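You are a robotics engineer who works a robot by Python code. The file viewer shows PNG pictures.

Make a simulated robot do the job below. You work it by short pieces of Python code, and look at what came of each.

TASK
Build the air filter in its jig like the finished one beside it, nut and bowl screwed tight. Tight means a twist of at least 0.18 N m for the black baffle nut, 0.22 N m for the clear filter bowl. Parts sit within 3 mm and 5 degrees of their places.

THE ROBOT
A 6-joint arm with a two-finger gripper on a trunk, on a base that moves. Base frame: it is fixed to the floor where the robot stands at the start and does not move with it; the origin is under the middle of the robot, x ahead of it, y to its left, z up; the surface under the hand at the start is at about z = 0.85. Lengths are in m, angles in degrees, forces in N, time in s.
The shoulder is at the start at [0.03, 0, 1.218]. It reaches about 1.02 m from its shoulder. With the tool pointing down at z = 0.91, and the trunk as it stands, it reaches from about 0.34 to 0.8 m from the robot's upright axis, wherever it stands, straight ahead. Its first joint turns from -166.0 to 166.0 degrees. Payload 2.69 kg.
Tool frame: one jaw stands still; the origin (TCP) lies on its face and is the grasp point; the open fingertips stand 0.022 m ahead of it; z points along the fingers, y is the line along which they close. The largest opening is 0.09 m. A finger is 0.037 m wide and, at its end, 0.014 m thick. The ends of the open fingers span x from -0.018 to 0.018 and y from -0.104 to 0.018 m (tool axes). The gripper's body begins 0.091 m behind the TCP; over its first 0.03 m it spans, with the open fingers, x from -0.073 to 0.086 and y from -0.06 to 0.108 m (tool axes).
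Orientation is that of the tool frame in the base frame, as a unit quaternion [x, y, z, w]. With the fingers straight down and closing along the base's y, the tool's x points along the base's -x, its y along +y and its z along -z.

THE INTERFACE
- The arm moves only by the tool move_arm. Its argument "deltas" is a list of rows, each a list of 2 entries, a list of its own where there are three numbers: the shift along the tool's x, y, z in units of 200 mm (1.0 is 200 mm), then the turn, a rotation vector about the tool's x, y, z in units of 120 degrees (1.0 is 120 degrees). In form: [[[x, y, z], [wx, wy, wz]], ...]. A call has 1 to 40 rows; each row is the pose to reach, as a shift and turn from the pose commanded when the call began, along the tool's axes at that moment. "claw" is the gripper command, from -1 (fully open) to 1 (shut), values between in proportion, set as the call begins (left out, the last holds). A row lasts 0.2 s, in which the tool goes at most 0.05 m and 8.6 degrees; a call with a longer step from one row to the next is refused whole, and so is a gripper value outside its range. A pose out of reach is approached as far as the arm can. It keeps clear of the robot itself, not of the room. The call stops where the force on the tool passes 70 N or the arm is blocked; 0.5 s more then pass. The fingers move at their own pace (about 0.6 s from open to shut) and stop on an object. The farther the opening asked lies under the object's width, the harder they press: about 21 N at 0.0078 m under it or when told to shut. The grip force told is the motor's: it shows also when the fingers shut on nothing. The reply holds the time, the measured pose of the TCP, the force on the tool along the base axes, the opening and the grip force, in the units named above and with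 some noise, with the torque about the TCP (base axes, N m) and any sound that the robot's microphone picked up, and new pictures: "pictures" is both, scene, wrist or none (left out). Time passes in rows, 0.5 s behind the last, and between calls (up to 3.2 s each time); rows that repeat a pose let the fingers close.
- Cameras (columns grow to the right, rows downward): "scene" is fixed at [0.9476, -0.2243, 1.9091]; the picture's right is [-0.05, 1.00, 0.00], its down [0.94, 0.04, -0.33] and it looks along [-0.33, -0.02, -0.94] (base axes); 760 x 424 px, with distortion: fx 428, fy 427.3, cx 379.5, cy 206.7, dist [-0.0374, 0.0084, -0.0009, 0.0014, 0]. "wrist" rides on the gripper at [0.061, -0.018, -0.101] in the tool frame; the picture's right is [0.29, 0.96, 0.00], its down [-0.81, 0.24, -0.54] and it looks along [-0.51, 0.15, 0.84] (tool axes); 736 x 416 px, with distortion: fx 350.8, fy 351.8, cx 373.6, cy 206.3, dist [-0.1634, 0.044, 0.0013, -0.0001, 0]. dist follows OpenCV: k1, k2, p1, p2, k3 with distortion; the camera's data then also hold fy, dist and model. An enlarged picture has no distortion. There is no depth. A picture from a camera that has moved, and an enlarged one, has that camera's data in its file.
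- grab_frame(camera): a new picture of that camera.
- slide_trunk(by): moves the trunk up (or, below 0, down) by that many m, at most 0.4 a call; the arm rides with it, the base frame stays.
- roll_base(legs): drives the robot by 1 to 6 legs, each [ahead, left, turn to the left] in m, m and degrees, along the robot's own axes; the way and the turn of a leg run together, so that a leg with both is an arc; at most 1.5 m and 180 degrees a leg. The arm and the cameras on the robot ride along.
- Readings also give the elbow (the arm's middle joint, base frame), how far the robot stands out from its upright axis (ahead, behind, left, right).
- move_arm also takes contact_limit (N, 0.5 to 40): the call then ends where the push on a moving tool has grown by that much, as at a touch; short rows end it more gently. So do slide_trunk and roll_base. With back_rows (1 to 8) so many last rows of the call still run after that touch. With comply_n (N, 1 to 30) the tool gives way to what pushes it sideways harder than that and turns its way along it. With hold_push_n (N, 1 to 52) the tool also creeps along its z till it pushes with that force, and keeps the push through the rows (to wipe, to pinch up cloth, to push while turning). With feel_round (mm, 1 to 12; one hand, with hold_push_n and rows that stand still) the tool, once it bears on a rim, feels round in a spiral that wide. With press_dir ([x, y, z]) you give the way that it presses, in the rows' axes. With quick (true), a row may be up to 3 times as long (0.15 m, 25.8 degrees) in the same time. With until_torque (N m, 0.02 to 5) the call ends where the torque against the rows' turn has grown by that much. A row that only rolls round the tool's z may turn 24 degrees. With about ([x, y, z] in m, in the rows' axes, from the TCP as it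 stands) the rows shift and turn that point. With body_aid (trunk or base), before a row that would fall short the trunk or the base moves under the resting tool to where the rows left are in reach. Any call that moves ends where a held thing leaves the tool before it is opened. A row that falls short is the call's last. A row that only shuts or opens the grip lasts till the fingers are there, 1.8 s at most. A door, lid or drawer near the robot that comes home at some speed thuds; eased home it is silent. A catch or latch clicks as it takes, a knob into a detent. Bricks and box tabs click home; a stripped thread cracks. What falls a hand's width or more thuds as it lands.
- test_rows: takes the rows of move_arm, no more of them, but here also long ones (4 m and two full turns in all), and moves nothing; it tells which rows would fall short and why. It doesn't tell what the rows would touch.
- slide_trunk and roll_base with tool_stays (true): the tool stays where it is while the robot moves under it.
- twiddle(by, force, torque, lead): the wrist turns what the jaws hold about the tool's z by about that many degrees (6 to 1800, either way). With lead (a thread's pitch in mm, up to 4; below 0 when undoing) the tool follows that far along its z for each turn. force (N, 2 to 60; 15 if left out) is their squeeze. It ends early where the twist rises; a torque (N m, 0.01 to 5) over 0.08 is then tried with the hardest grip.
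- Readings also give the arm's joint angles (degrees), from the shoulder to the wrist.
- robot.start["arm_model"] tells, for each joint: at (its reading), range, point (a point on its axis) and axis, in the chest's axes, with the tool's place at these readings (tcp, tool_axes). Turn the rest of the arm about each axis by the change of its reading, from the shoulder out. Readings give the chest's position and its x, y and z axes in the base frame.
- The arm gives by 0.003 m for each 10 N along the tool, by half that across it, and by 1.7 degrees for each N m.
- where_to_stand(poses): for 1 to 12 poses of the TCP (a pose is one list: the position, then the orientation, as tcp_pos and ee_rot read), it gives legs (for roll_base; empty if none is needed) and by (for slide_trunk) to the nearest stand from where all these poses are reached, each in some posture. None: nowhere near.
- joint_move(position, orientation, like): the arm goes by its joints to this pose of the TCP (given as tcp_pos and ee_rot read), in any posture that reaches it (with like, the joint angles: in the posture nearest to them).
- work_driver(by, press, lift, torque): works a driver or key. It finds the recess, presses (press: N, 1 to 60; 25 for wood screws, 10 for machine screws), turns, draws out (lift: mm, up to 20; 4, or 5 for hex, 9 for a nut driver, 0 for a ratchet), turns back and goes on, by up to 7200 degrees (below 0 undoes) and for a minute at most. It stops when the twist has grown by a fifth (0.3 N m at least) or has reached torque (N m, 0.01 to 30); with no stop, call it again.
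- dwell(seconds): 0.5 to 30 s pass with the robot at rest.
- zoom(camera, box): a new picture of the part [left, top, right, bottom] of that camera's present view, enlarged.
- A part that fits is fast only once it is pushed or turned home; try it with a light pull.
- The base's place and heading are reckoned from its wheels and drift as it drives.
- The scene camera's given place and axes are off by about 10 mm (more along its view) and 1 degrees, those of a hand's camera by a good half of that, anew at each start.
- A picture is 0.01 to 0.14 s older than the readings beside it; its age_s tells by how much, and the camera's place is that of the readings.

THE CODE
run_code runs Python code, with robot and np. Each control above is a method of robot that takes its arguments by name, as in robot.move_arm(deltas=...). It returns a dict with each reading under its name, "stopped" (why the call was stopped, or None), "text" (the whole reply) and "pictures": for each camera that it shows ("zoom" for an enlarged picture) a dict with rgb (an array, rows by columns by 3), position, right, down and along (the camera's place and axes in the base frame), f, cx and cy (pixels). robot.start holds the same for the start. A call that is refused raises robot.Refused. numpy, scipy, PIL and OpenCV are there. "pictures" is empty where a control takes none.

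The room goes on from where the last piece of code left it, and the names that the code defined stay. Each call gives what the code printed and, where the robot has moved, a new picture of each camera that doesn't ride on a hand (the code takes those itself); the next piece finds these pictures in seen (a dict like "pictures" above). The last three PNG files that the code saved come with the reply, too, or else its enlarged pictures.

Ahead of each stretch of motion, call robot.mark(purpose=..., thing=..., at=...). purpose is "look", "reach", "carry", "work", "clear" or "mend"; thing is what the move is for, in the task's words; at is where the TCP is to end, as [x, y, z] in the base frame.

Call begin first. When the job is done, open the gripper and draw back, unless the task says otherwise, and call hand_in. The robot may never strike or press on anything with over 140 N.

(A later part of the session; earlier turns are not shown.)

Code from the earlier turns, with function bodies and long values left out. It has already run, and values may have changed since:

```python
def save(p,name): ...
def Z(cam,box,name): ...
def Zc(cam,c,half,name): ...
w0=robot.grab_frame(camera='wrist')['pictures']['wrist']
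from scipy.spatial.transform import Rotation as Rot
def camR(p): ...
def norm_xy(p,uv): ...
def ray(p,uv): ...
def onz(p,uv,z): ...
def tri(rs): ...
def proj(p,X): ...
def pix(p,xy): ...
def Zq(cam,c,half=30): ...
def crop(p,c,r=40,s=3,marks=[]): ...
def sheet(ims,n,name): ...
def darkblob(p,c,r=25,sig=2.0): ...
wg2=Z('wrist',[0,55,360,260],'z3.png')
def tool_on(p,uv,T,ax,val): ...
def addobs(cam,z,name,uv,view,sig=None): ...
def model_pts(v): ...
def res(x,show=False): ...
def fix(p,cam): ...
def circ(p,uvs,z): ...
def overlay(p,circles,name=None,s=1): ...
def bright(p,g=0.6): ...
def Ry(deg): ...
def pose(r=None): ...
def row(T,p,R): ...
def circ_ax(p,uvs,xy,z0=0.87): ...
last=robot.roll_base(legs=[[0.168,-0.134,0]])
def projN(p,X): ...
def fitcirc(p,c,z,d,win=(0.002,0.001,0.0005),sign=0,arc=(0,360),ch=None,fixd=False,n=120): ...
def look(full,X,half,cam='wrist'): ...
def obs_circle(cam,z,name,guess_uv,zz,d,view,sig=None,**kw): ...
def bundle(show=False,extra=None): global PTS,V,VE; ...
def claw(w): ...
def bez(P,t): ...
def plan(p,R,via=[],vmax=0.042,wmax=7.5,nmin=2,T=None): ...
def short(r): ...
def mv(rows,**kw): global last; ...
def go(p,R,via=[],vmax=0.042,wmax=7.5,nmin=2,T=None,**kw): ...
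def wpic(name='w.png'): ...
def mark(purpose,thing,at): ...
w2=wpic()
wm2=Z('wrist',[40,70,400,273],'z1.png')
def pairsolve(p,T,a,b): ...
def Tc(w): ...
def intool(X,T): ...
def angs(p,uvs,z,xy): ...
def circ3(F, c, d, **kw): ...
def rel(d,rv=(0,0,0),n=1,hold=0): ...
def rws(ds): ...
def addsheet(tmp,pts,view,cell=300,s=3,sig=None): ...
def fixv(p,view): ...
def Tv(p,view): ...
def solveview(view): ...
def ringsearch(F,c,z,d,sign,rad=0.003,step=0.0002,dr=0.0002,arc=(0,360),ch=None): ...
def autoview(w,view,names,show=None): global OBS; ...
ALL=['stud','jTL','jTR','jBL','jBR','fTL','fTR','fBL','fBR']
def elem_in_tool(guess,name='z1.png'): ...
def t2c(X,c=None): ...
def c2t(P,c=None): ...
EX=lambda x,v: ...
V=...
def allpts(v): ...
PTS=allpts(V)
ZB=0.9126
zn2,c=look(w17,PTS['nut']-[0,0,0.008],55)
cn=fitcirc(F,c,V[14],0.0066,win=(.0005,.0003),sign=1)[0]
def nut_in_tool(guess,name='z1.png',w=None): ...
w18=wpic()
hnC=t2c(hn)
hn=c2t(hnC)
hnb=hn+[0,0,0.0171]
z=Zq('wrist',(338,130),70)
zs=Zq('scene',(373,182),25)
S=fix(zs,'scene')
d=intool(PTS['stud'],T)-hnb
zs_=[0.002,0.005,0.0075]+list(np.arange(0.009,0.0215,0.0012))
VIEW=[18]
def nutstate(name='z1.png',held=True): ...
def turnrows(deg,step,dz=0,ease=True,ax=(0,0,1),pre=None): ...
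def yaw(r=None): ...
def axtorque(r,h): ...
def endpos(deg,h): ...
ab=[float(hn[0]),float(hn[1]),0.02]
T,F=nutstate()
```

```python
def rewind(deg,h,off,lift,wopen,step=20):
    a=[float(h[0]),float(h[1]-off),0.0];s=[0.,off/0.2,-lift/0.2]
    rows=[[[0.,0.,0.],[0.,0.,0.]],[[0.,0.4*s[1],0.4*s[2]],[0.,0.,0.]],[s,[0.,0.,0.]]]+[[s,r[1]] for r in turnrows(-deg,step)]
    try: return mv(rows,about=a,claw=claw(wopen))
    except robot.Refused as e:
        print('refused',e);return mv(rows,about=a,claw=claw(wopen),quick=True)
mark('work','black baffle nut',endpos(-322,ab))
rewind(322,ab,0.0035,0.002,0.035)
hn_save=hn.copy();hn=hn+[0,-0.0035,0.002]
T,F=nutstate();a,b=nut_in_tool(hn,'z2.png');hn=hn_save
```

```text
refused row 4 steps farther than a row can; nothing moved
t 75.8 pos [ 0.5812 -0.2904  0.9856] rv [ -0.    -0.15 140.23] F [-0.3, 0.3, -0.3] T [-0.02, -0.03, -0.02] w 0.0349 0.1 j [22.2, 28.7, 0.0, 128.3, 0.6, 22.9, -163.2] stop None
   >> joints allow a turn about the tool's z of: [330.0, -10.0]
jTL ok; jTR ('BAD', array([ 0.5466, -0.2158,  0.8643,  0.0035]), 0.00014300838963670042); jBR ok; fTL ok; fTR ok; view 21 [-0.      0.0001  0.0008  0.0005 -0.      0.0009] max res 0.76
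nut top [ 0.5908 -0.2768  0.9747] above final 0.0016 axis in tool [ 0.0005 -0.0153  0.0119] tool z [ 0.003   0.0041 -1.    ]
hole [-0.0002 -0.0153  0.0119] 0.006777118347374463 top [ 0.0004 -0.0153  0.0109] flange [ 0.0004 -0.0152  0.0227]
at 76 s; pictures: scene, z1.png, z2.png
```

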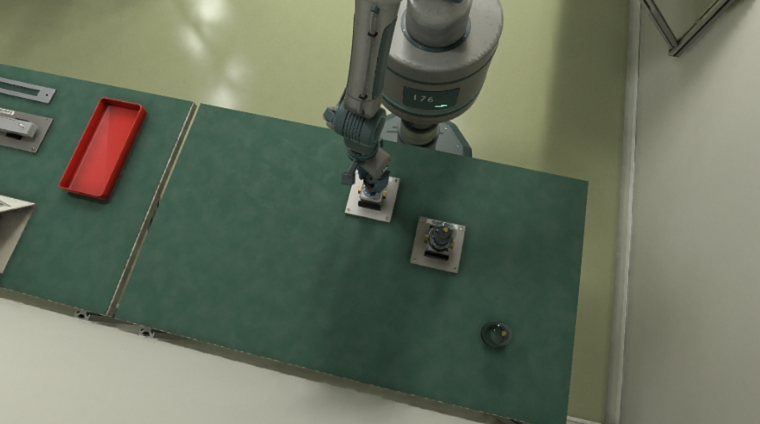

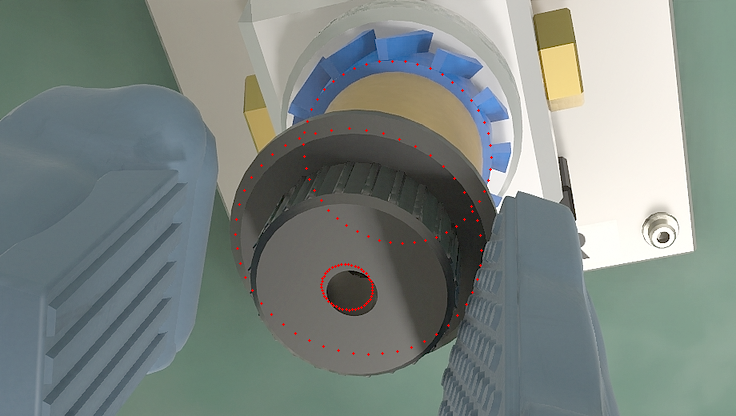

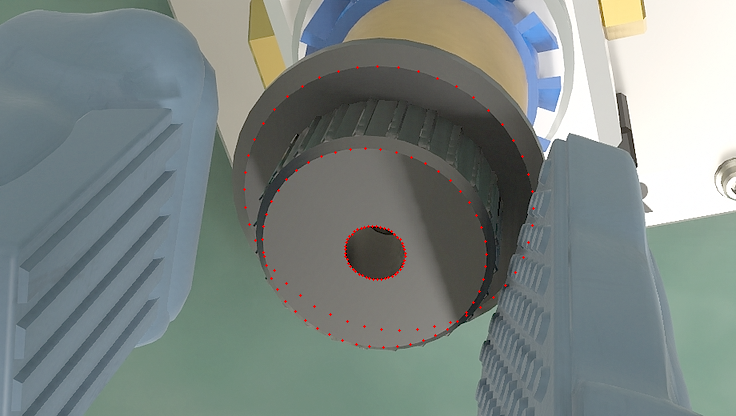

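```python
mark('work','black baffle nut',endpos(322,ab))
mv(rws([[0,-0.0015,0.001],[0,-0.0026,0.001]]),claw=1)
ab=[0.0005,-0.0127,0.02]
mv(turnrows(324,8.4),about=ab,hold_push_n=2,until_torque=0.13)
print(axtorque(last,ab));T,F=nutstate()
```

```text
t 76.5 pos [ 0.5836 -0.2886  0.9858] rv [  0.15  -0.15 140.23] F [1.4, 0.8, 0.5] T [-0.07, 0.0, 0.02] w 0.0249 20.8 j [21.8, 28.8, 0.0, 128.2, 0.3, 23.0, -162.6] stop None
   >> joints allow a turn about the tool's z of: [330.0, -10.0]
t 84.9 pos [ 0.5911 -0.2897  0.9856] rv [ -0.88  -0.18 175.64] F [0.1, 4.0, 0.7] T [0.01, -0.06, 0.01] w 0.0245 20.9 j [21.9, 29.3, 0.0, 127.2, 0.7, 23.0, 161.5] stop None
   >> joints allow a turn about the tool's z of: [10.0, -330.0]
[-0.0787 -0.0568  0.0046]
jTL ('BAD', array([ 0.5272, -0.3155,  0.8643,  0.0028]), 0.00012712136260525746); jTR ('BAD', array([ 0.5499, -0.216 ,  0.8643,  0.0032]), 0.00010922436689997394); jBL ok; view 22 [ 0.0002  0.0014 -0.0004  0.0013 -0.0002 -0.    ] max res 1.4
nut top [ 0.5902 -0.2774  0.9753] above final 0.0022 axis in tool [ 0.0006 -0.0126  0.0099] tool z [ 0.0101  0.0016 -0.9999]
at 85 s; pictures: scene, z1.png
```

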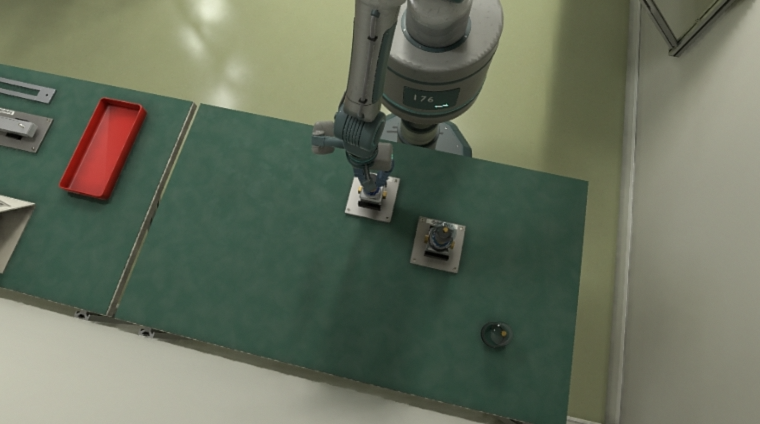

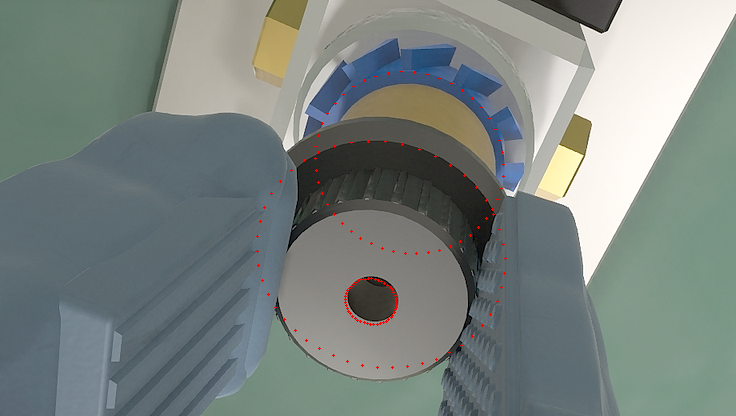

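```python
zh=Zq('wrist',(328,180),30);Fh=fixv(zh,22);save(bright(zh),'z1.png')
h=fitcirc(Fh,T[0]+T[1].apply(hn),0.9745,0.0067,win=(.0006,.0003),sign=1)[0];print(h)
overlay(bright(Fh),[h,(*h[:2],h[2]-0.0062,0.0039)],'z2.png');
zs=Zq('scene',(373,182),25);save(bright(zs),'z3.png')
```

```text
[ 0.5902 -0.2776  0.9745  0.0067]
at 85 s; pictures: z1.png, z2.png, z3.png
```

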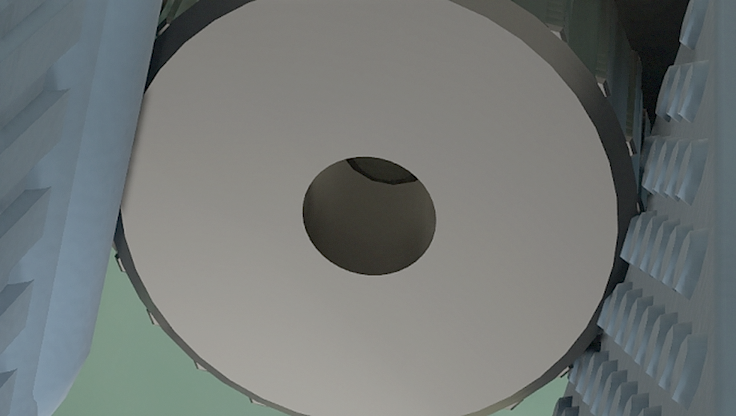

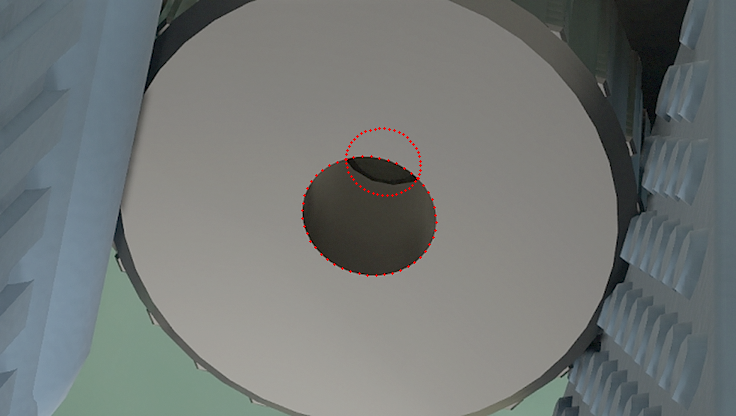

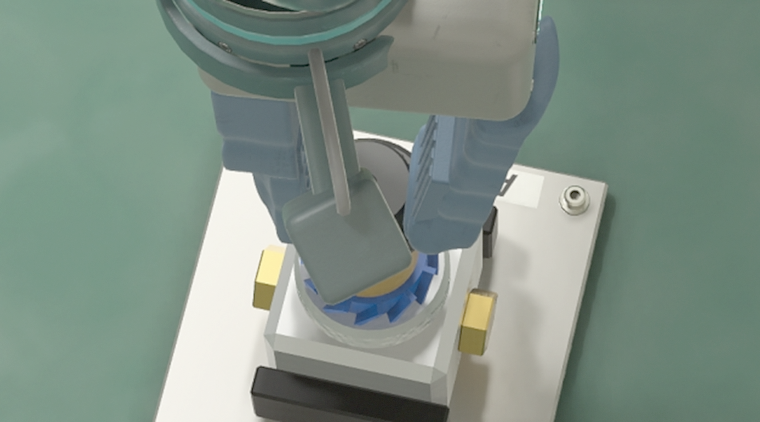

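```python
def rewind2(T,deg,h,off,lift,wopen,step=20):
    # open, stand off, wind back about the stud's axis, ending level
    Fo=np.array(last['force']);Tcmd=(T[0]-Fo*[1.0e-4,1.0e-4,2e-4],T[1])
    h=np.array(h);c=T[0]+T[1].apply(h);x_=T[1].apply([-1,0,0]);y0=np.degrees(np.arctan2(x_[1],x_[0]))
    h2=np.array([0,h[1]-off,h[2]+lift]);P=lambda a:(c-Ry(y0+a).apply(h2),Ry(y0+a))
    r0=row(Tcmd,*P(0));rows=[[[0.]*3,[0.]*3],[[0.4*v for v in r0[0]],[0.4*v for v in r0[1]]],r0]
    for r in turnrows(deg,step): rows.append(row(Tcmd,*P(r[1][2]*120)))
    return mv(rows,claw=claw(wopen),quick=True)
def nut_meas(guess,name='z2.png'):
    w=wpic(None);T=Tc(w);X=T[0]+T[1].apply(guess);z,_=look(w,X-[0,0,0.008],65);F=fix(z,'wrist')
    c=ringsearch(F,X,X[2],0.0067,1);h=fitcirc(F,c,X[2],0.0067,win=(.0003,.0002))[0]
    az=np.degrees(np.arctan2(*(F['position']-h[:3])[1::-1]))
    r=fitcirc(F,h,X[2],0.025,win=(.0005,.0003),arc=np.array([-100,100])+az)[0]
    # radius from the hole centre to the near half of the top edge gives the range
    A=np.radians(np.linspace(-90,90,9)+az);R_=np.linalg.norm(r[:2]+r[3]/2*np.c_[np.cos(A),np.sin(A)]-h[:2],axis=1).mean()
    o=F['position'];c=o+(h[:3]-o)*0.0125/R_
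    overlay(bright(F),[(*c,0.025),h],name);print('nut in tool',intool(c,T),'hole',h[3]);return intool(c,T)
mark('work','black baffle nut',endpos(-322,ab))
rewind2(T,324,[0.0005,-0.0127,0.0107],0.0032,0.0012,0.035)
m=nut_meas([0,-0.0159,0.0119])
```

```text
t 89.8 pos [ 0.582  -0.2908  0.9861] rv [  0.45  -0.   140.38] F [0.3, 0.5, -0.3] T [-0.04, -0.02, -0.02] w 0.0345 0.1 j [22.2, 28.7, 0.0, 128.0, 0.1, 23.6, -162.8] stop None
   >> joints allow a turn about the tool's z of: [330.0, -10.0]
nut in tool [-0.     -0.0158  0.0125] hole 0.00667860461495988
at 90 s; pictures: scene, z2.png
```

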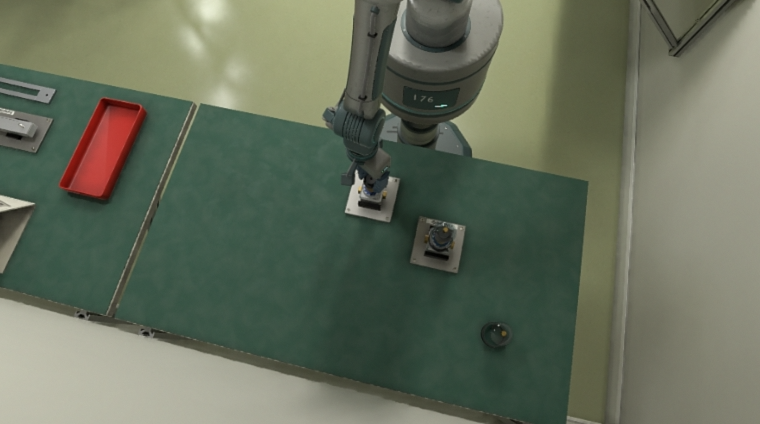

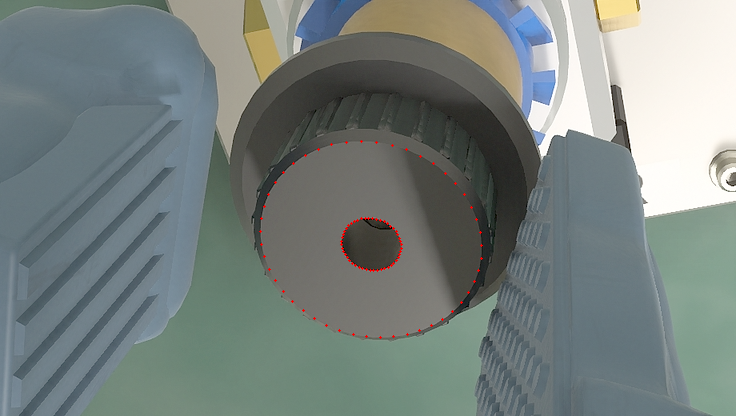

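```python
mark('work','black baffle nut',endpos(322,ab))
mv(rws([[m[0],m[1]+0.0130,m[2]-0.0097]]))
mv(rws([[0,0,0]]),claw=1)
ab=[0.0,-0.0128,0.02];hn=np.array([0,-0.0128,0.0099])
mv(turnrows(324,8.4),about=ab,hold_push_n=2,until_torque=0.12)
print(axtorque(last,ab));T,F=nutstate()
zh=Zq('wrist',(328,180),30);save(bright(zh),'z2.png')
```

```text
t 90.5 pos [ 0.5833 -0.2891  0.984 ] rv [  0.6    0.15 140.01] F [0.3, -0.7, 1.0] T [-0.01, 0.0, 0.01] w 0.0345 0.1 j [21.8, 29.2, 0.0, 127.8, -0.1, 23.2, -161.9] stop None
   >> joints allow a turn about the tool's z of: [330.0, -10.0]
t 91.0 pos [ 0.584  -0.2875  0.9842] rv [  0.45   0.3  140.12] F [2.6, 0.4, -0.1] T [-0.14, 0.11, -0.03] w 0.0238 21.0 j [21.5, 29.2, 0.0, 127.8, -0.6, 23.3, -161.1] stop None
   >> mean force: [0.32, 0.13, 1.04]
   >> joints allow a turn about the tool's z of: [330.0, -10.0]
t 99.4 pos [ 0.5907 -0.2903  0.9833] rv [  0.18  -0.   175.64] F [0.1, 3.6, 2.4] T [0.01, -0.04, -0.05] w 0.0238 20.8 j [21.7, 29.8, 0.0, 126.6, 0.1, 23.6, 162.3] stop None
   >> joints allow a turn about the tool's z of: [10.0, -330.0]
[-0.0926 -0.0358 -0.0521]
jTL ('BAD', array([ 0.5269, -0.3146,  0.8643,  0.0033]), 0.00010059010964986624); jTR ('BAD', array([ 0.5496, -0.2153,  0.8643,  0.0035]), 0.00010827284680294219); jBL ok; view 23 [ 0.0004  0.0015 -0.0004  0.0013 -0.0004 -0.    ] max res 1.46
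nut top [ 0.5902 -0.2769  0.9727] above final -0.0003 axis in tool [ 0.0001 -0.0123  0.0099] tool z [-0.0039  0.0027 -1.    ]
at 99 s; pictures: scene, z1.png, z2.png
```

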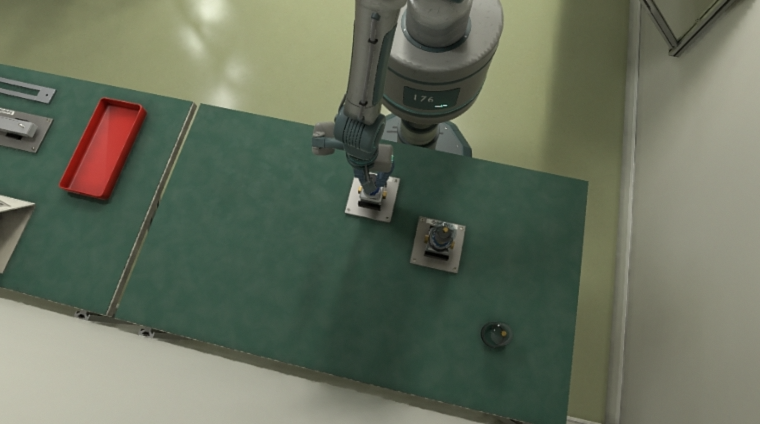

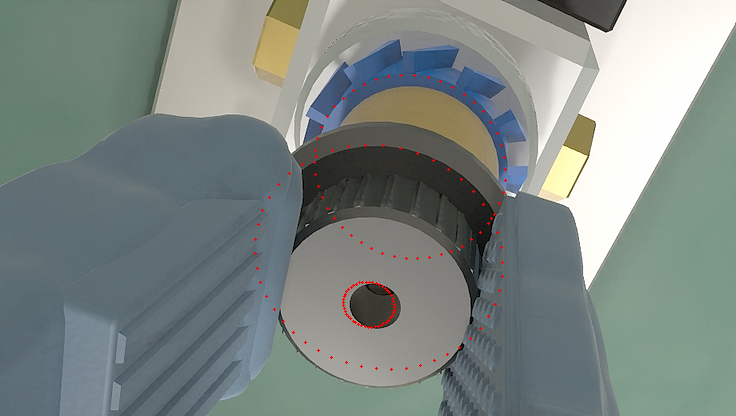

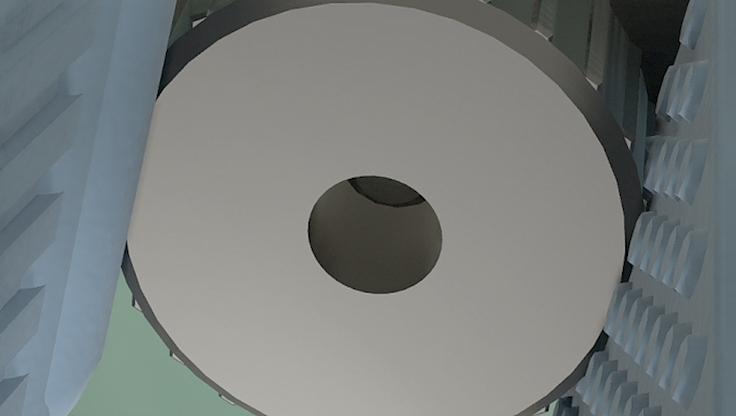

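```python
mark('work','black baffle nut',endpos(-322,ab))
rewind2(T,324,[0.0,-0.0124,0.0097],0.0035,0.0018,0.035)
m=nut_meas([0,-0.0159,0.0115])
zh=Zq('wrist',(318,175),30);save(bright(zh),'z3.png')
hn=m.copy();T,F=nutstate()
```

```text
t 104.7 pos [ 0.5813 -0.2908  0.9843] rv [  0.3    0.3  140.01] F [0.3, 0.7, 0.6] T [0.01, -0.02, -0.01] w 0.0346 0.1 j [22.0, 28.9, 0.0, 128.2, -0.8, 22.9, -161.5] stop None
   >> joints allow a turn about the tool's z of: [330.0, -10.0]
nut in tool [-0.0001 -0.0165  0.0113] hole 0.006705977891060739
jTL ok; jTR ('BAD', array([ 0.5492, -0.2152,  0.8643,  0.0036]), 7.82843632739815e-05); jBR ok; fTL ok; fTR ok; view 24 [-0.0003  0.0003 -0.0009 -0.0003  0.      0.0014] max res 0.95
nut top [ 0.5902 -0.2774  0.9739] above final 0.0008 axis in tool [-0.0001 -0.0165  0.0113] tool z [-0.0038 -0.0034 -1.    ]
at 105 s; pictures: scene, z2.png, z3.png, z1.png
```

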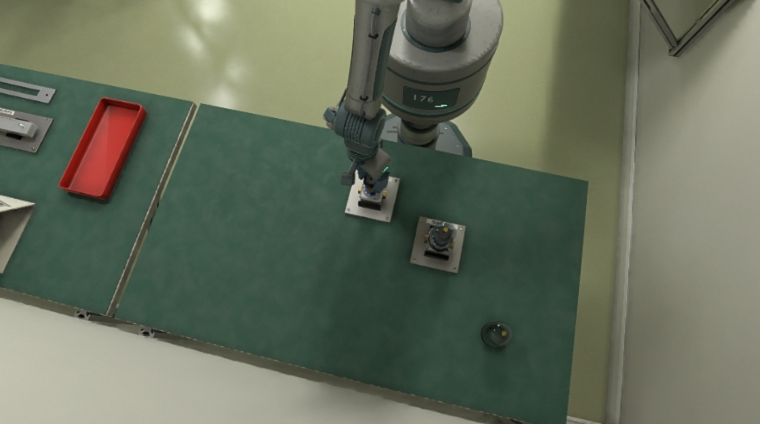

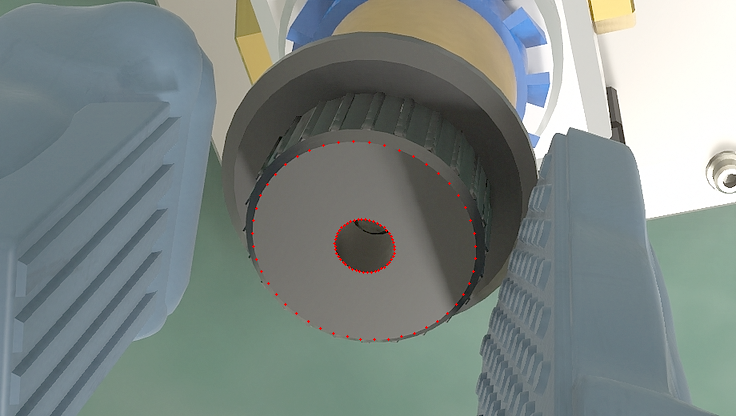

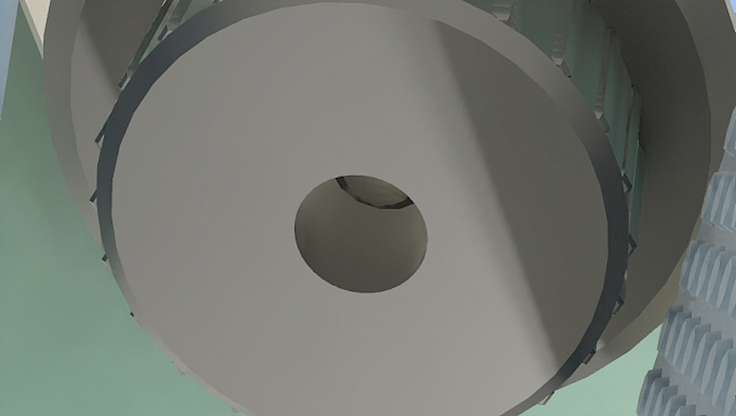

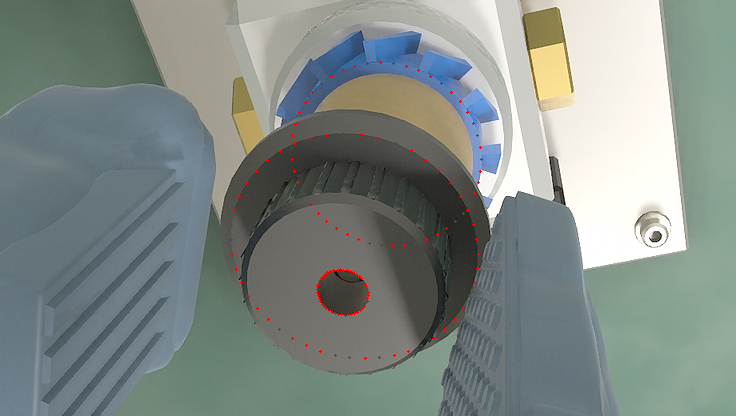

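```python
mark('work','black baffle nut',endpos(234,ab))
mv(rws([[m[0],m[1]+0.0127,m[2]-0.0098]]))
mv(rws([[0,0,0]]),claw=1)
ab=[0.0,-0.0125,0.02];hn=np.array([0,-0.0125,0.0099]);print(axtorque(last,ab))
mv(turnrows(234,6),about=ab,hold_push_n=2,until_torque=0.12)
print(axtorque(last,ab));T,F=nutstate()
zh=Zq('wrist',(328,180),30);save(bright(zh),'z2.png')
```

```text
t 105.2 pos [ 0.5834 -0.2865  0.9845] rv [  0.3    0.6  139.76] F [-1.9, 0.1, -0.3] T [0.02, 0.04, 0.0] w 0.0346 0.0 j [21.5, 29.1, 0.0, 128.2, -1.1, 22.8, -160.5] stop None
   >> joints allow a turn about the tool's z of: [330.0, -10.0]
t 106.0 pos [ 0.584  -0.2882  0.9838] rv [  0.45   0.74 139.87] F [-1.1, 0.2, 1.7] T [-0.09, 0.08, -0.01] w 0.025 20.4 j [21.3, 29.2, 0.0, 127.9, -1.5, 23.1, -159.9] stop None
   >> mean force: [-1.75, -0.12, 0.42]
   >> joints allow a turn about the tool's z of: [330.0, -10.0]
[-0.0915  0.0481 -0.0255]
t 114.9 pos [ 0.6046 -0.2783  0.9838] rv [ -0.26   0.26 -93.97] F [-1.4, -1.2, 2.2] T [0.04, -0.05, 0.03] w 0.0237 20.6 j [19.4, 30.4, 0.0, 125.3, -0.6, 24.4, 75.0] stop None
   >> joints allow a turn about the tool's z of: [90.0, -240.0]
[ 0.062  -0.1056  0.0137]
jTL ('BAD', array([ 0.5256, -0.3178,  0.8643,  0.0034]), 8.370614976462585e-05); jBL ('BAD', array([ 0.6331, -0.3387,  0.8643,  0.0032]), 5.790847582395377e-05); jBR ok; view 25 [-0.0007 -0.0001 -0.0002 -0.      0.0006 -0.0001] max res 0.66
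nut top [ 0.5898 -0.2778  0.974 ] above final 0.001 axis in tool [ 0.0004 -0.012   0.0099] tool z [-0.0062 -0.0017 -1.    ]
at 115 s; pictures: scene, z1.png, z2.png
```

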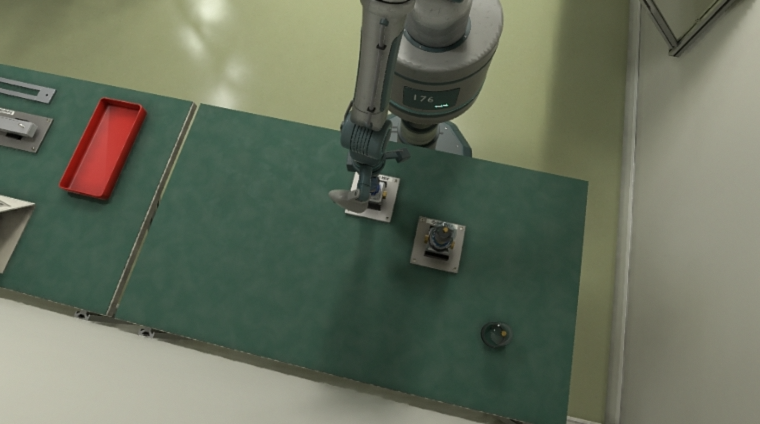

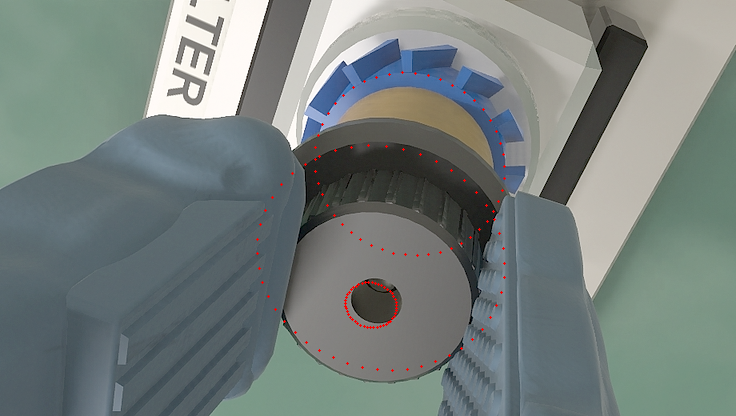

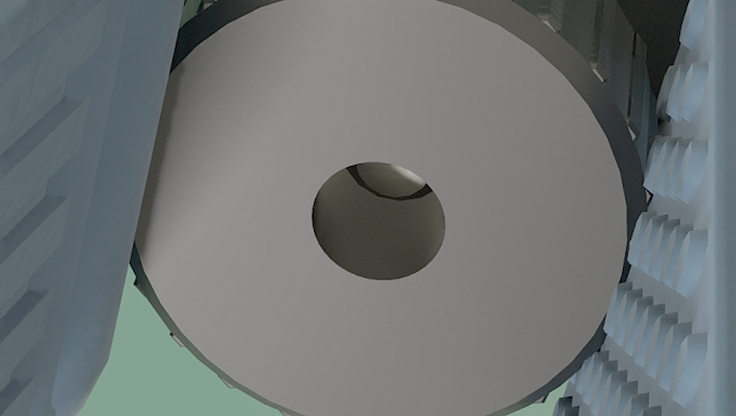

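```python
ab=[0.0004,-0.0121,0.02];hn=np.array([0.0004,-0.0121,0.0101])
mark('work','black baffle nut',endpos(88,ab))
mv(turnrows(88,5),about=ab,hold_push_n=2,until_torque=0.12)
print(axtorque(last,ab));T,F=nutstate()
zh=Zq('wrist',(328,180),30);save(bright(zh),'z2.png')
```

```text
t 119.1 pos [ 0.5907 -0.2898  0.9834] rv [  0.18  -0.   177.94] F [-1.3, -1.0, -0.3] T [0.03, 0.02, 0.04] w 0.0237 20.8 j [21.6, 29.7, 0.0, 126.8, -0.1, 23.3, 160.4] stop None
   >> joints allow a turn about the tool's z of: [10.0, -330.0]
[ 0.0536 -0.0062  0.0251]
jTL ('BAD', array([ 0.5278, -0.3152,  0.8643,  0.0033]), 6.882248601886715e-05); jTR ('BAD', array([ 0.5482, -0.2155,  0.8643,  0.0032]), 0.00011477114746400309); jBL ok; view 26 [ 0.0005  0.0001 -0.0001  0.0001 -0.0004  0.0001] max res 0.47
nut top [ 0.5901 -0.2773  0.9734] above final 0.0003 axis in tool [ 0.0006 -0.012   0.0101] tool z [ 0.0021  0.0012 -1.    ]
at 119 s; pictures: scene, z1.png, z2.png
```

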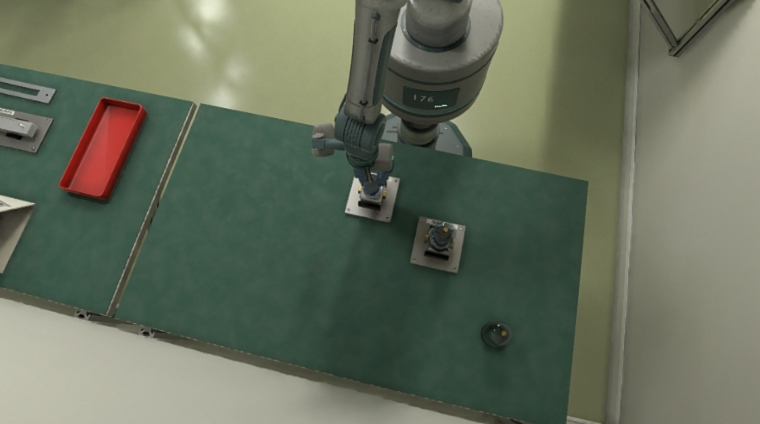

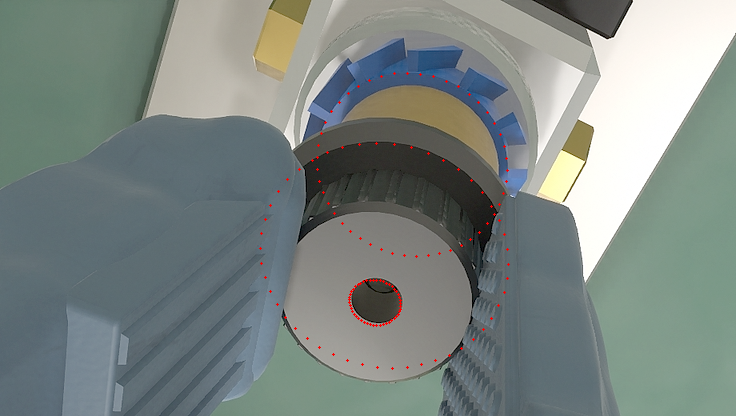

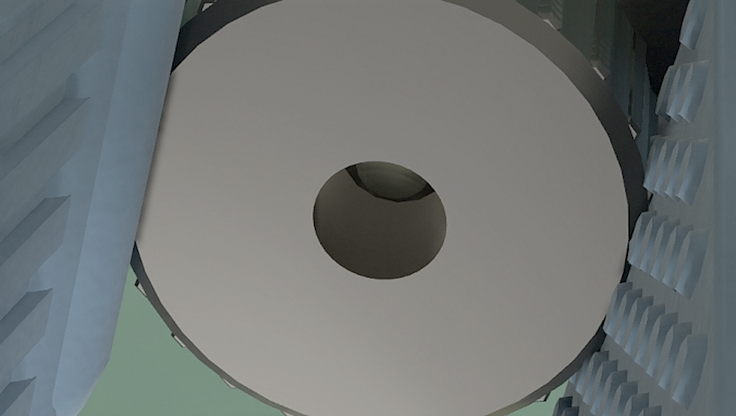

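```python
mark('work','black baffle nut',endpos(-270,ab))
rewind2(T,270,[0.0005,-0.0120,0.0101],0.0038,0.0015,0.035)
m=nut_meas([0,-0.0158,0.0116])
assert np.abs(m-[0,-0.0158,0.0116]).max()<0.002
mark('work','black baffle nut',endpos(190,ab))
mv(rws([[m[0],m[1]+0.0125,m[2]-0.0098]]))
mv(rws([[0,0,0]]),claw=1)
ab=[0.0,-0.0123,0.02];hn=np.array([0,-0.0123,0.0099]);print(axtorque(last,ab))
mv(turnrows(190,5),about=ab,hold_push_n=2,until_torque=0.12)
print(axtorque(last,ab));T,F=nutstate()
zh=Zq('wrist',(328,180),30);save(bright(zh),'z2.png')
```

```text
t 123.3 pos [ 0.576  -0.277   0.9838] rv [-0.13  0.25 88.38] F [0.6, 0.1, 0.7] T [0.04, -0.01, -0.01] w 0.0343 0.0 j [20.5, 28.3, 0.0, 129.9, -0.8, 21.8, -108.3] stop None
   >> joints allow a turn about the tool's z of: [280.0, -60.0]
nut in tool [ 0.0009 -0.0149  0.0116] hole 0.0067348415175055324
t 123.8 pos [ 0.5783 -0.2784  0.9817] rv [ 0.    0.38 87.89] F [-1.9, 0.8, 1.1] T [0.05, 0.06, 0.03] w 0.0343 0.0 j [20.5, 28.7, 0.0, 129.6, -1.0, 21.8, -107.8] stop None
   >> joints allow a turn about the tool's z of: [280.0, -60.0]
t 124.6 pos [ 0.5795 -0.2783  0.9822] rv [ 0.25  0.76 88.05] F [3.9, 0.1, -0.2] T [-0.07, 0.12, -0.01] w 0.0239 21.2 j [20.4, 28.7, 0.0, 129.3, -1.1, 22.1, -107.6] stop None
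   >> mean force: [1.75, -0.2, 0.37]
   >> joints allow a turn about the tool's z of: [280.0, -60.0]
[-0.0658  0.1597 -0.0085]
t 132.1 pos [ 0.6021 -0.273   0.9828] rv [ -0.24   0.   -69.22] F [0.3, 3.5, 1.3] T [-0.04, -0.04, -0.19] w 0.0239 20.8 j [18.9, 30.3, 0.0, 125.9, -0.4, 23.7, 50.5] stop stopped in row 33: the torque grew by the amount asked; the commanded pose is now the measured one
   >> joints allow a turn about the tool's z of: [120.0, -220.0]
   >> stopped in row 33: the torque grew by the amount asked; the commanded pose is now the measured one
[-0.1041 -0.049  -0.1509]
jTL ok; jBL ('BAD', array([ 0.6358, -0.3372,  0.8643,  0.0033]), 9.01906888928646e-05); jBR ok; fBL ok; view 27 [-0.0001 -0.0006 -0.0009 -0.0006  0.0005  0.0005] max res 0.87
nut top [ 0.59   -0.2777  0.9726] above final -0.0004 axis in tool [ 0.0002 -0.012   0.0099] tool z [-0.0046 -0.0006 -1.    ]
at 132 s; pictures: scene, z1.png, z2.png
```

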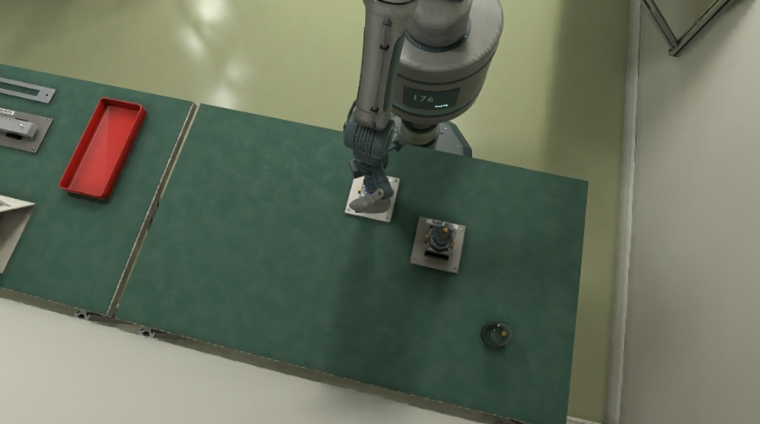

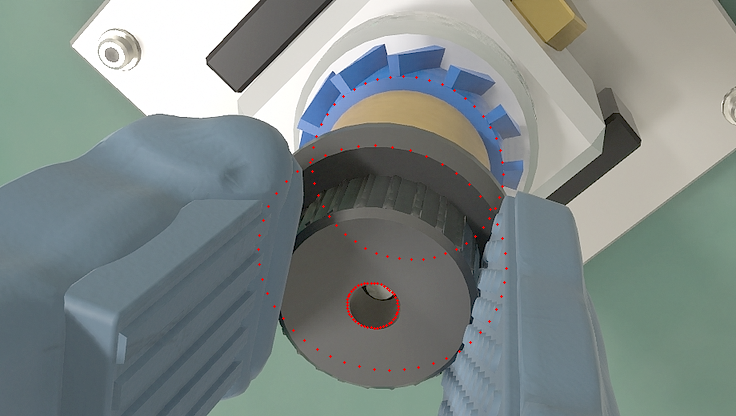

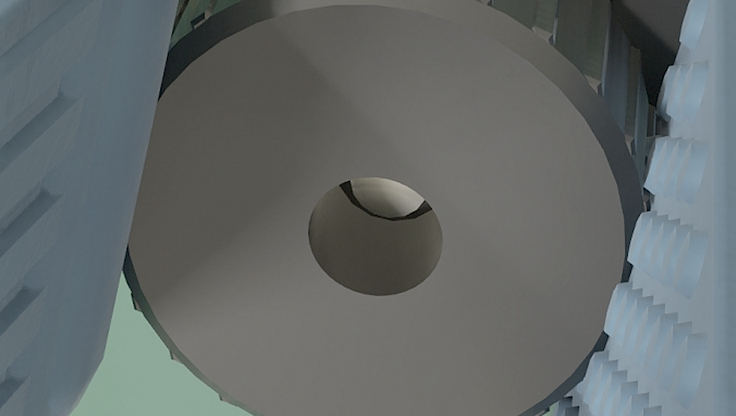

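```python
ab=[0.0002,-0.0121,0.02]
mark('work','black baffle nut',endpos(12,ab))
def tighten(deg,ab,n=2,**kw):
    mv(rel([0,0,0],[0,0,deg],n=n),about=ab,**kw);t=axtorque(last,ab);print('   yaw',round(yaw(),2),'axis torque',t.round(3));return t[2]
t=tighten(1.0,ab)
for i in range(4):
    if t>0.2: break
    t=tighten(1.5,ab)
zh2=Zq('wrist',(328,180),30);save(bright(zh2),'z2.png')
```

```text
t 132.8 pos [ 0.6021 -0.2731  0.9828] rv [ -0.24   0.   -69.48] F [-0.3, 2.3, 1.1] T [0.02, -0.03, 0.18] w 0.0239 21.1 j [18.9, 30.3, 0.0, 125.9, -0.4, 23.7, 50.7] stop None
   >> joints allow a turn about the tool's z of: [120.0, -220.0]
   yaw -69.48 axis torque [-0.021 -0.049  0.208]
at 133 s; pictures: scene, z2.png
```

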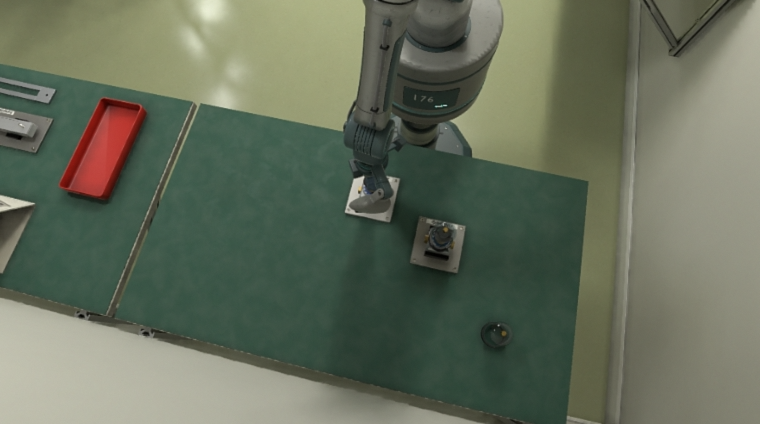

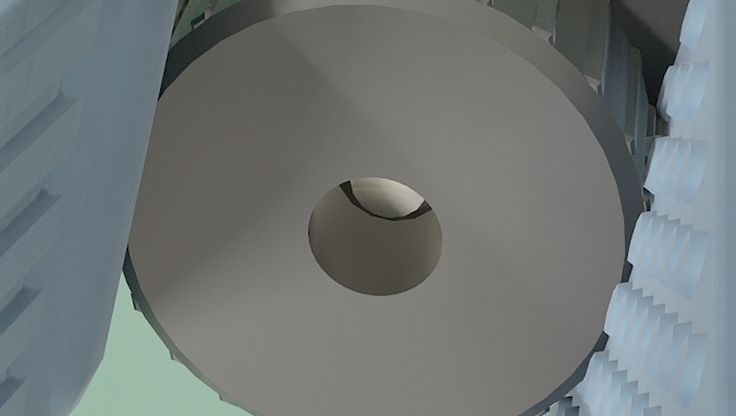

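```python
zA=Zq('wrist',(330,160),50)
for i in range(4):
    t=tighten(2.5,ab)
    if t>0.28: break
zB=Zq('wrist',(330,160),50);save(bright(zA,.5),'z1.png');save(bright(zB,.5),'z2.png')
```

```text
t 133.4 pos [ 0.6023 -0.2735  0.9828] rv [ -0.12   0.12 -71.61] F [0.0, 1.4, -0.1] T [-0.01, -0.01, 0.18] w 0.0239 21.5 j [18.9, 30.3, 0.0, 125.8, -0.2, 23.8, 52.7] stop None
   >> joints allow a turn about the tool's z of: [120.0, -220.0]
   yaw -71.61 axis torque [-0.038 -0.009  0.196]
t 134.0 pos [ 0.6034 -0.2745  0.9817] rv [  0.     0.   -74.06] F [0.7, 2.2, -0.1] T [0.02, -0.04, 0.23] w 0.0239 20.9 j [19.0, 30.4, 0.0, 125.8, 0.0, 23.9, 54.9] stop None
   >> joints allow a turn about the tool's z of: [110.0, -230.0]
   yaw -74.06 axis torque [-0.024 -0.025  0.254]
t 134.6 pos [ 0.6032 -0.275   0.9822] rv [  0.     0.12 -76.68] F [0.1, 1.0, 1.1] T [0.03, -0.04, 0.23] w 0.0239 20.7 j [19.2, 30.4, 0.0, 125.7, 0.4, 24.0, 56.9] stop None
   >> joints allow a turn about the tool's z of: [110.0, -230.0]
   yaw -76.68 axis torque [ 0.013 -0.051  0.242]
t 135.2 pos [ 0.6033 -0.2754  0.9822] rv [  0.12   0.12 -79.13] F [-0.2, 1.3, 0.3] T [0.04, -0.11, 0.3] w 0.0239 21.1 j [19.2, 30.4, 0.0, 125.7, 0.4, 23.9, 59.3] stop None
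   >> joints allow a turn about the tool's z of: [110.0, -230.0]
   yaw -79.13 axis torque [ 0.015 -0.118  0.316]
at 135 s; pictures: scene, z1.png, z2.png
```

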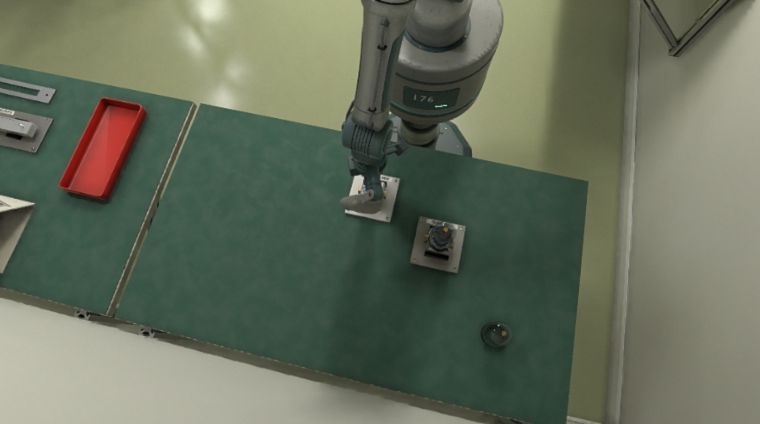

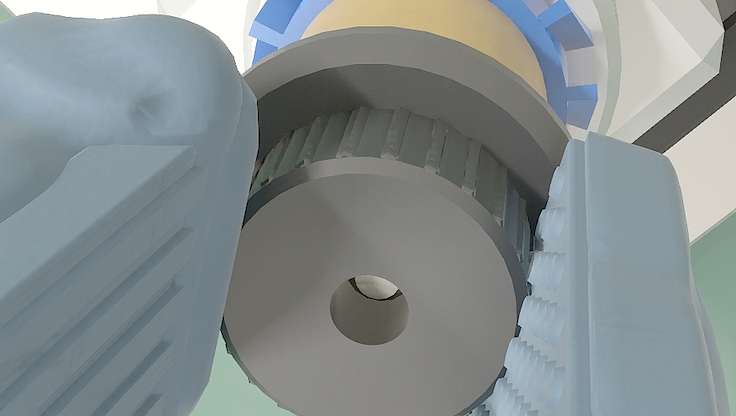

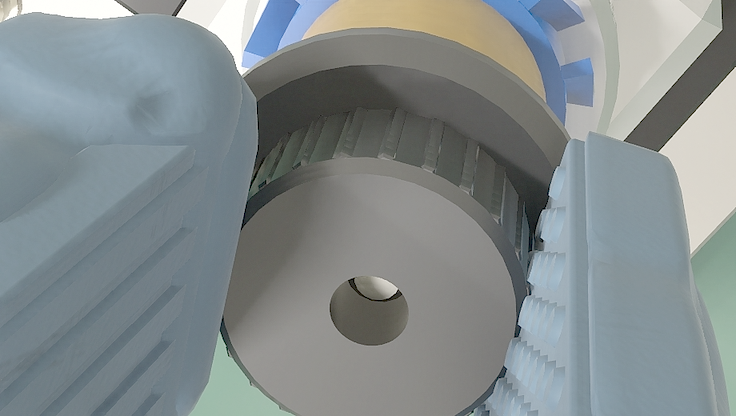

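```python
for a in (pairsolve(wg2,Tc(w0),(167,100),(203,265)),pairsolve(wg2,Tc(w0),(128,203),(178,380)),pairsolve(wm2,Tc(w2),(358,116),(352,260)),pairsolve(wm2,Tc(w2),(283,200),(291,364))): print(a)
print([tool_on(fix(wm2,'wrist'),uv,Tc(w2),0,-0.015) for uv in [(253,362),(210,416)]],[tool_on(fix(w2,'wrist'),uv,Tc(w2),0,-0.015) for uv in [(112,297),(90,345),(72,382)]])
mark('clear','black baffle nut',pose()[0]+[0,0,0.035])
mv(rws([[0,0,0],[0,0.001,-0.0005],[0,0.003,-0.002],[0,0.004,-0.009],[0,0.004,-0.022],[0,0.004,-0.035]]),claw=claw(0.074))
w28=wpic(None);autoview(w28,28,ALL[1:]);z=Zq('wrist',(335,125),55);F=fixv(z,28)
overlay(bright(F),[(*V[:2],V[11],0.0067),(*V[:2],V[11],0.025),(*(PTS['dj']-[0,0,0.0062]),0.0338)],'z2.png');F28=F
Rg=Ry(30)
g=np.r_[PTS['drain'][:2],0.896]+Rg.apply([0,0.0265+0.004,0])
via=[pose()[0]+[0.02,0.0,0.11],g+[-0.05,-0.05,0.24]]
rows,path=plan(g+[0,0,0.088],Rg,via=via,T=Tv(w28,28));dd=np.linalg.norm(path[:,:2]-PTS['fdrain'][:2],axis=1);print(path[dd<0.13,2].min(),path[-6:])
assert path[dd<0.13,2].min()>1.045
mark('reach','clear filter bowl',g)
mv(rows)
w29=wpic();zb2,c=look(w29,PTS['drain']-[0,0,0.04],95);F=fix(zb2,'wrist');d_=PTS['drain']
overlay(bright(F),[(*d_,0.009),(*d_[:2],0.934,0.0526),(*d_[:2],0.865,0.0574)],'z1.png');
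```

```text
(array([ 0.0141, -0.0891, -0.0065]), array([ 0.7, -0.2, -0.9,  0.2]))
(array([ 0.0134, -0.0737, -0.0322]), array([ 1.4, -0.4, -1.6,  0.4]))
(array([ 0.0141, -0.0561,  0.0031]), array([-1.2, -0. ,  1.4,  0. ]))
(array([ 0.0137, -0.052 , -0.0257]), array([ 0.3, -0. , -0.4,  0. ]))
[array([-0.015 , -0.0573, -0.0257]), array([-0.015 , -0.0565, -0.0365])] [array([-0.015 , -0.056 , -0.0435]), array([-0.015 , -0.0531, -0.0564]), array([-0.015 , -0.0514, -0.0644])]
t 137.3 pos [ 0.607  -0.2743  1.0163] rv [ -0.37   0.12 -79.45] F [-0.7, -0.4, 0.1] T [0.02, -0.01, 0.0] w 0.0733 0.1 j [18.8, 26.2, 0.0, 124.7, -0.4, 28.9, 60.8] stop None
   >> joints allow a turn about the tool's z of: [110.0, -230.0]
jTL ok; jBL ok; jBR ok; fBL ok; view 28 [-0.0003 -0.0005  0.0003  0.0003 -0.0007 -0.0002] max res 0.49
1.08621759801342 [[0.8837 0.0185 1.0363]
 [0.8951 0.0309 1.0209]
 [0.9033 0.0396 1.0065]
 [0.9087 0.0453 0.9946]
 [0.9116 0.0483 0.9868]
 [0.9126 0.0492 0.984 ]]
t 142.9 pos [0.9143 0.0478 0.9842] rv [ 0.    0.   30.02] F [0.8, -0.5, 0.3] T [-0.01, 0.01, 0.02] w 0.0733 0.3 j [-14.3, 64.2, 0.0, 52.4, 0.0, 63.1, -15.8] stop None
   >> joints allow a turn about the tool's z of: [180.0, -150.0]
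at 143 s; pictures: scene, z2.png, w.png, z1.png
```

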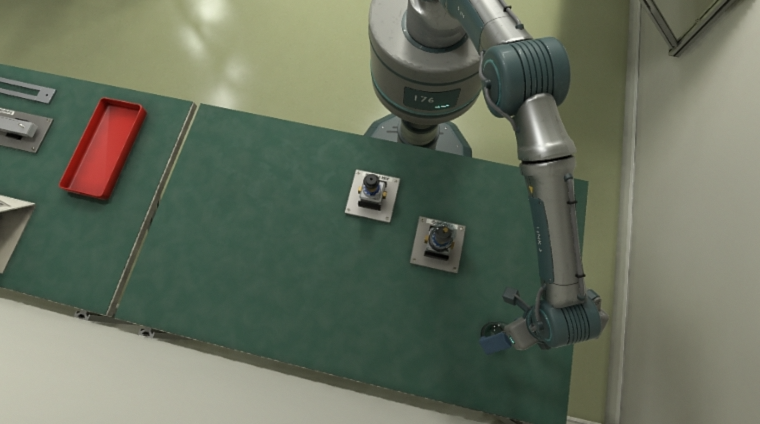

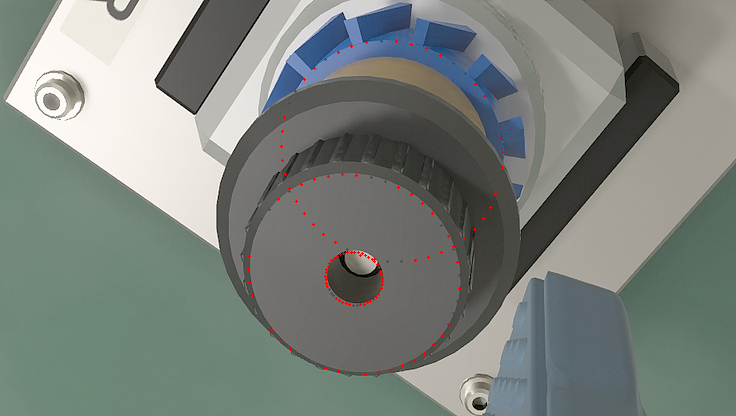

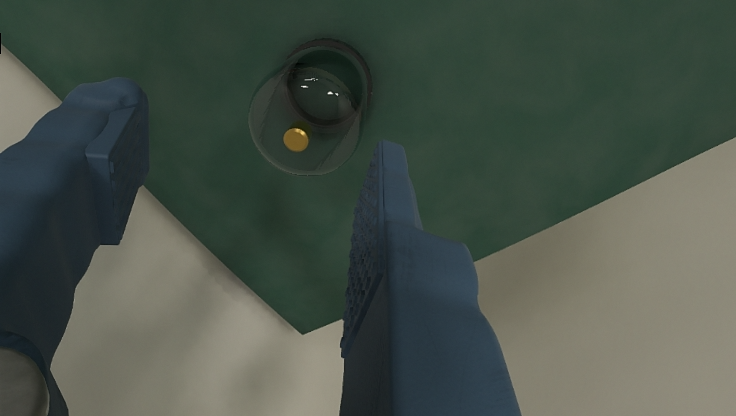

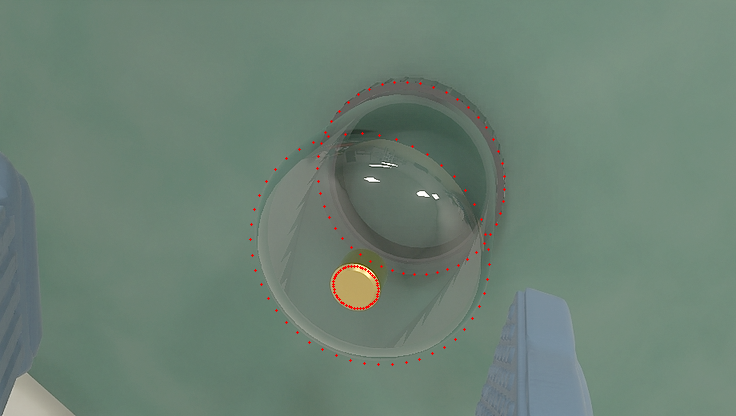

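```python
def drain_fit(w,X,name=None,d=0.0085):
    z,_=look(w,X,40);F=fix(z,'wrist');c=ringsearch(F,X-[0,0,0.001],X[2]-0.001,0.010,-1,ch=(1,0,0));r=fitcirc(F,c,X[2]-0.001,0.010,win=(.0005,.0003),sign=-1,ch=(1,0,-1))[0]
    if name: overlay(F,[r],name)
    return r,F
r,Fd=drain_fit(w29,PTS['drain'],'z2.png');print(r);DD=r[3]
print('shoulder',circ_ax(F,[(257,240),(275,305),(330,350),(385,356),(440,336),(475,298)],r[:2]))
print('ring',circ_ax(F,[(360,88),(400,76),(440,83),(480,113),(505,165)],r[:2]))
g=np.r_[r[:2],0.896]+Rg.apply([0,0.025+0.003,0])
go(g,Rg,via=[g+[0,0,0.065]],vmax=0.02,T=Tc(w29))
def bowl_in_tool(guess,name='z1.png'):
    w=wpic();T=Tc(w);X=T[0]+T[1].apply(guess);r,Fd=drain_fit(w,X);o=Fd['position'];c=o+(r[:3]-o)*DD/r[3]+[0,0,0.001]
    z,_=look(w,c-[0,0,0.075],85);F=fix(z,'wrist');az=np.degrees(np.arctan2(*(F['position']-c)[1::-1]))
    overlay(bright(F),[(*(c-[0,0,0.1009]),0.0574),(*(c-[0,0,0.087]),0.0574)],name);print('drain ray',intool(r[:3]+[0,0,0.001],T),'by size',intool(c,T));return intool(c,T),F,T
hbw,Fb0,Tb0=bowl_in_tool([0,-0.028,0.896-V[17]])
```

```text
[0.9283 0.0229 0.9499 0.01  ]
shoulder [0.9344 0.0487]
ring [0.8604 0.0599]
t 144.7 pos [0.9137 0.047  0.8938] rv [ 0.    0.12 30.02] F [1.0, 0.6, -0.2] T [0.03, -0.01, 0.01] w 0.0733 0.0 j [-14.3, 72.1, 0.0, 50.5, 0.0, 57.2, -15.8] stop None
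   >> joints allow a turn about the tool's z of: [180.0, -150.0]
drain ray [ 0.0002 -0.0289 -0.0549] by size [ 0.0006 -0.0289 -0.0551]
at 145 s; pictures: scene, z2.png, w.png, z1.png
```

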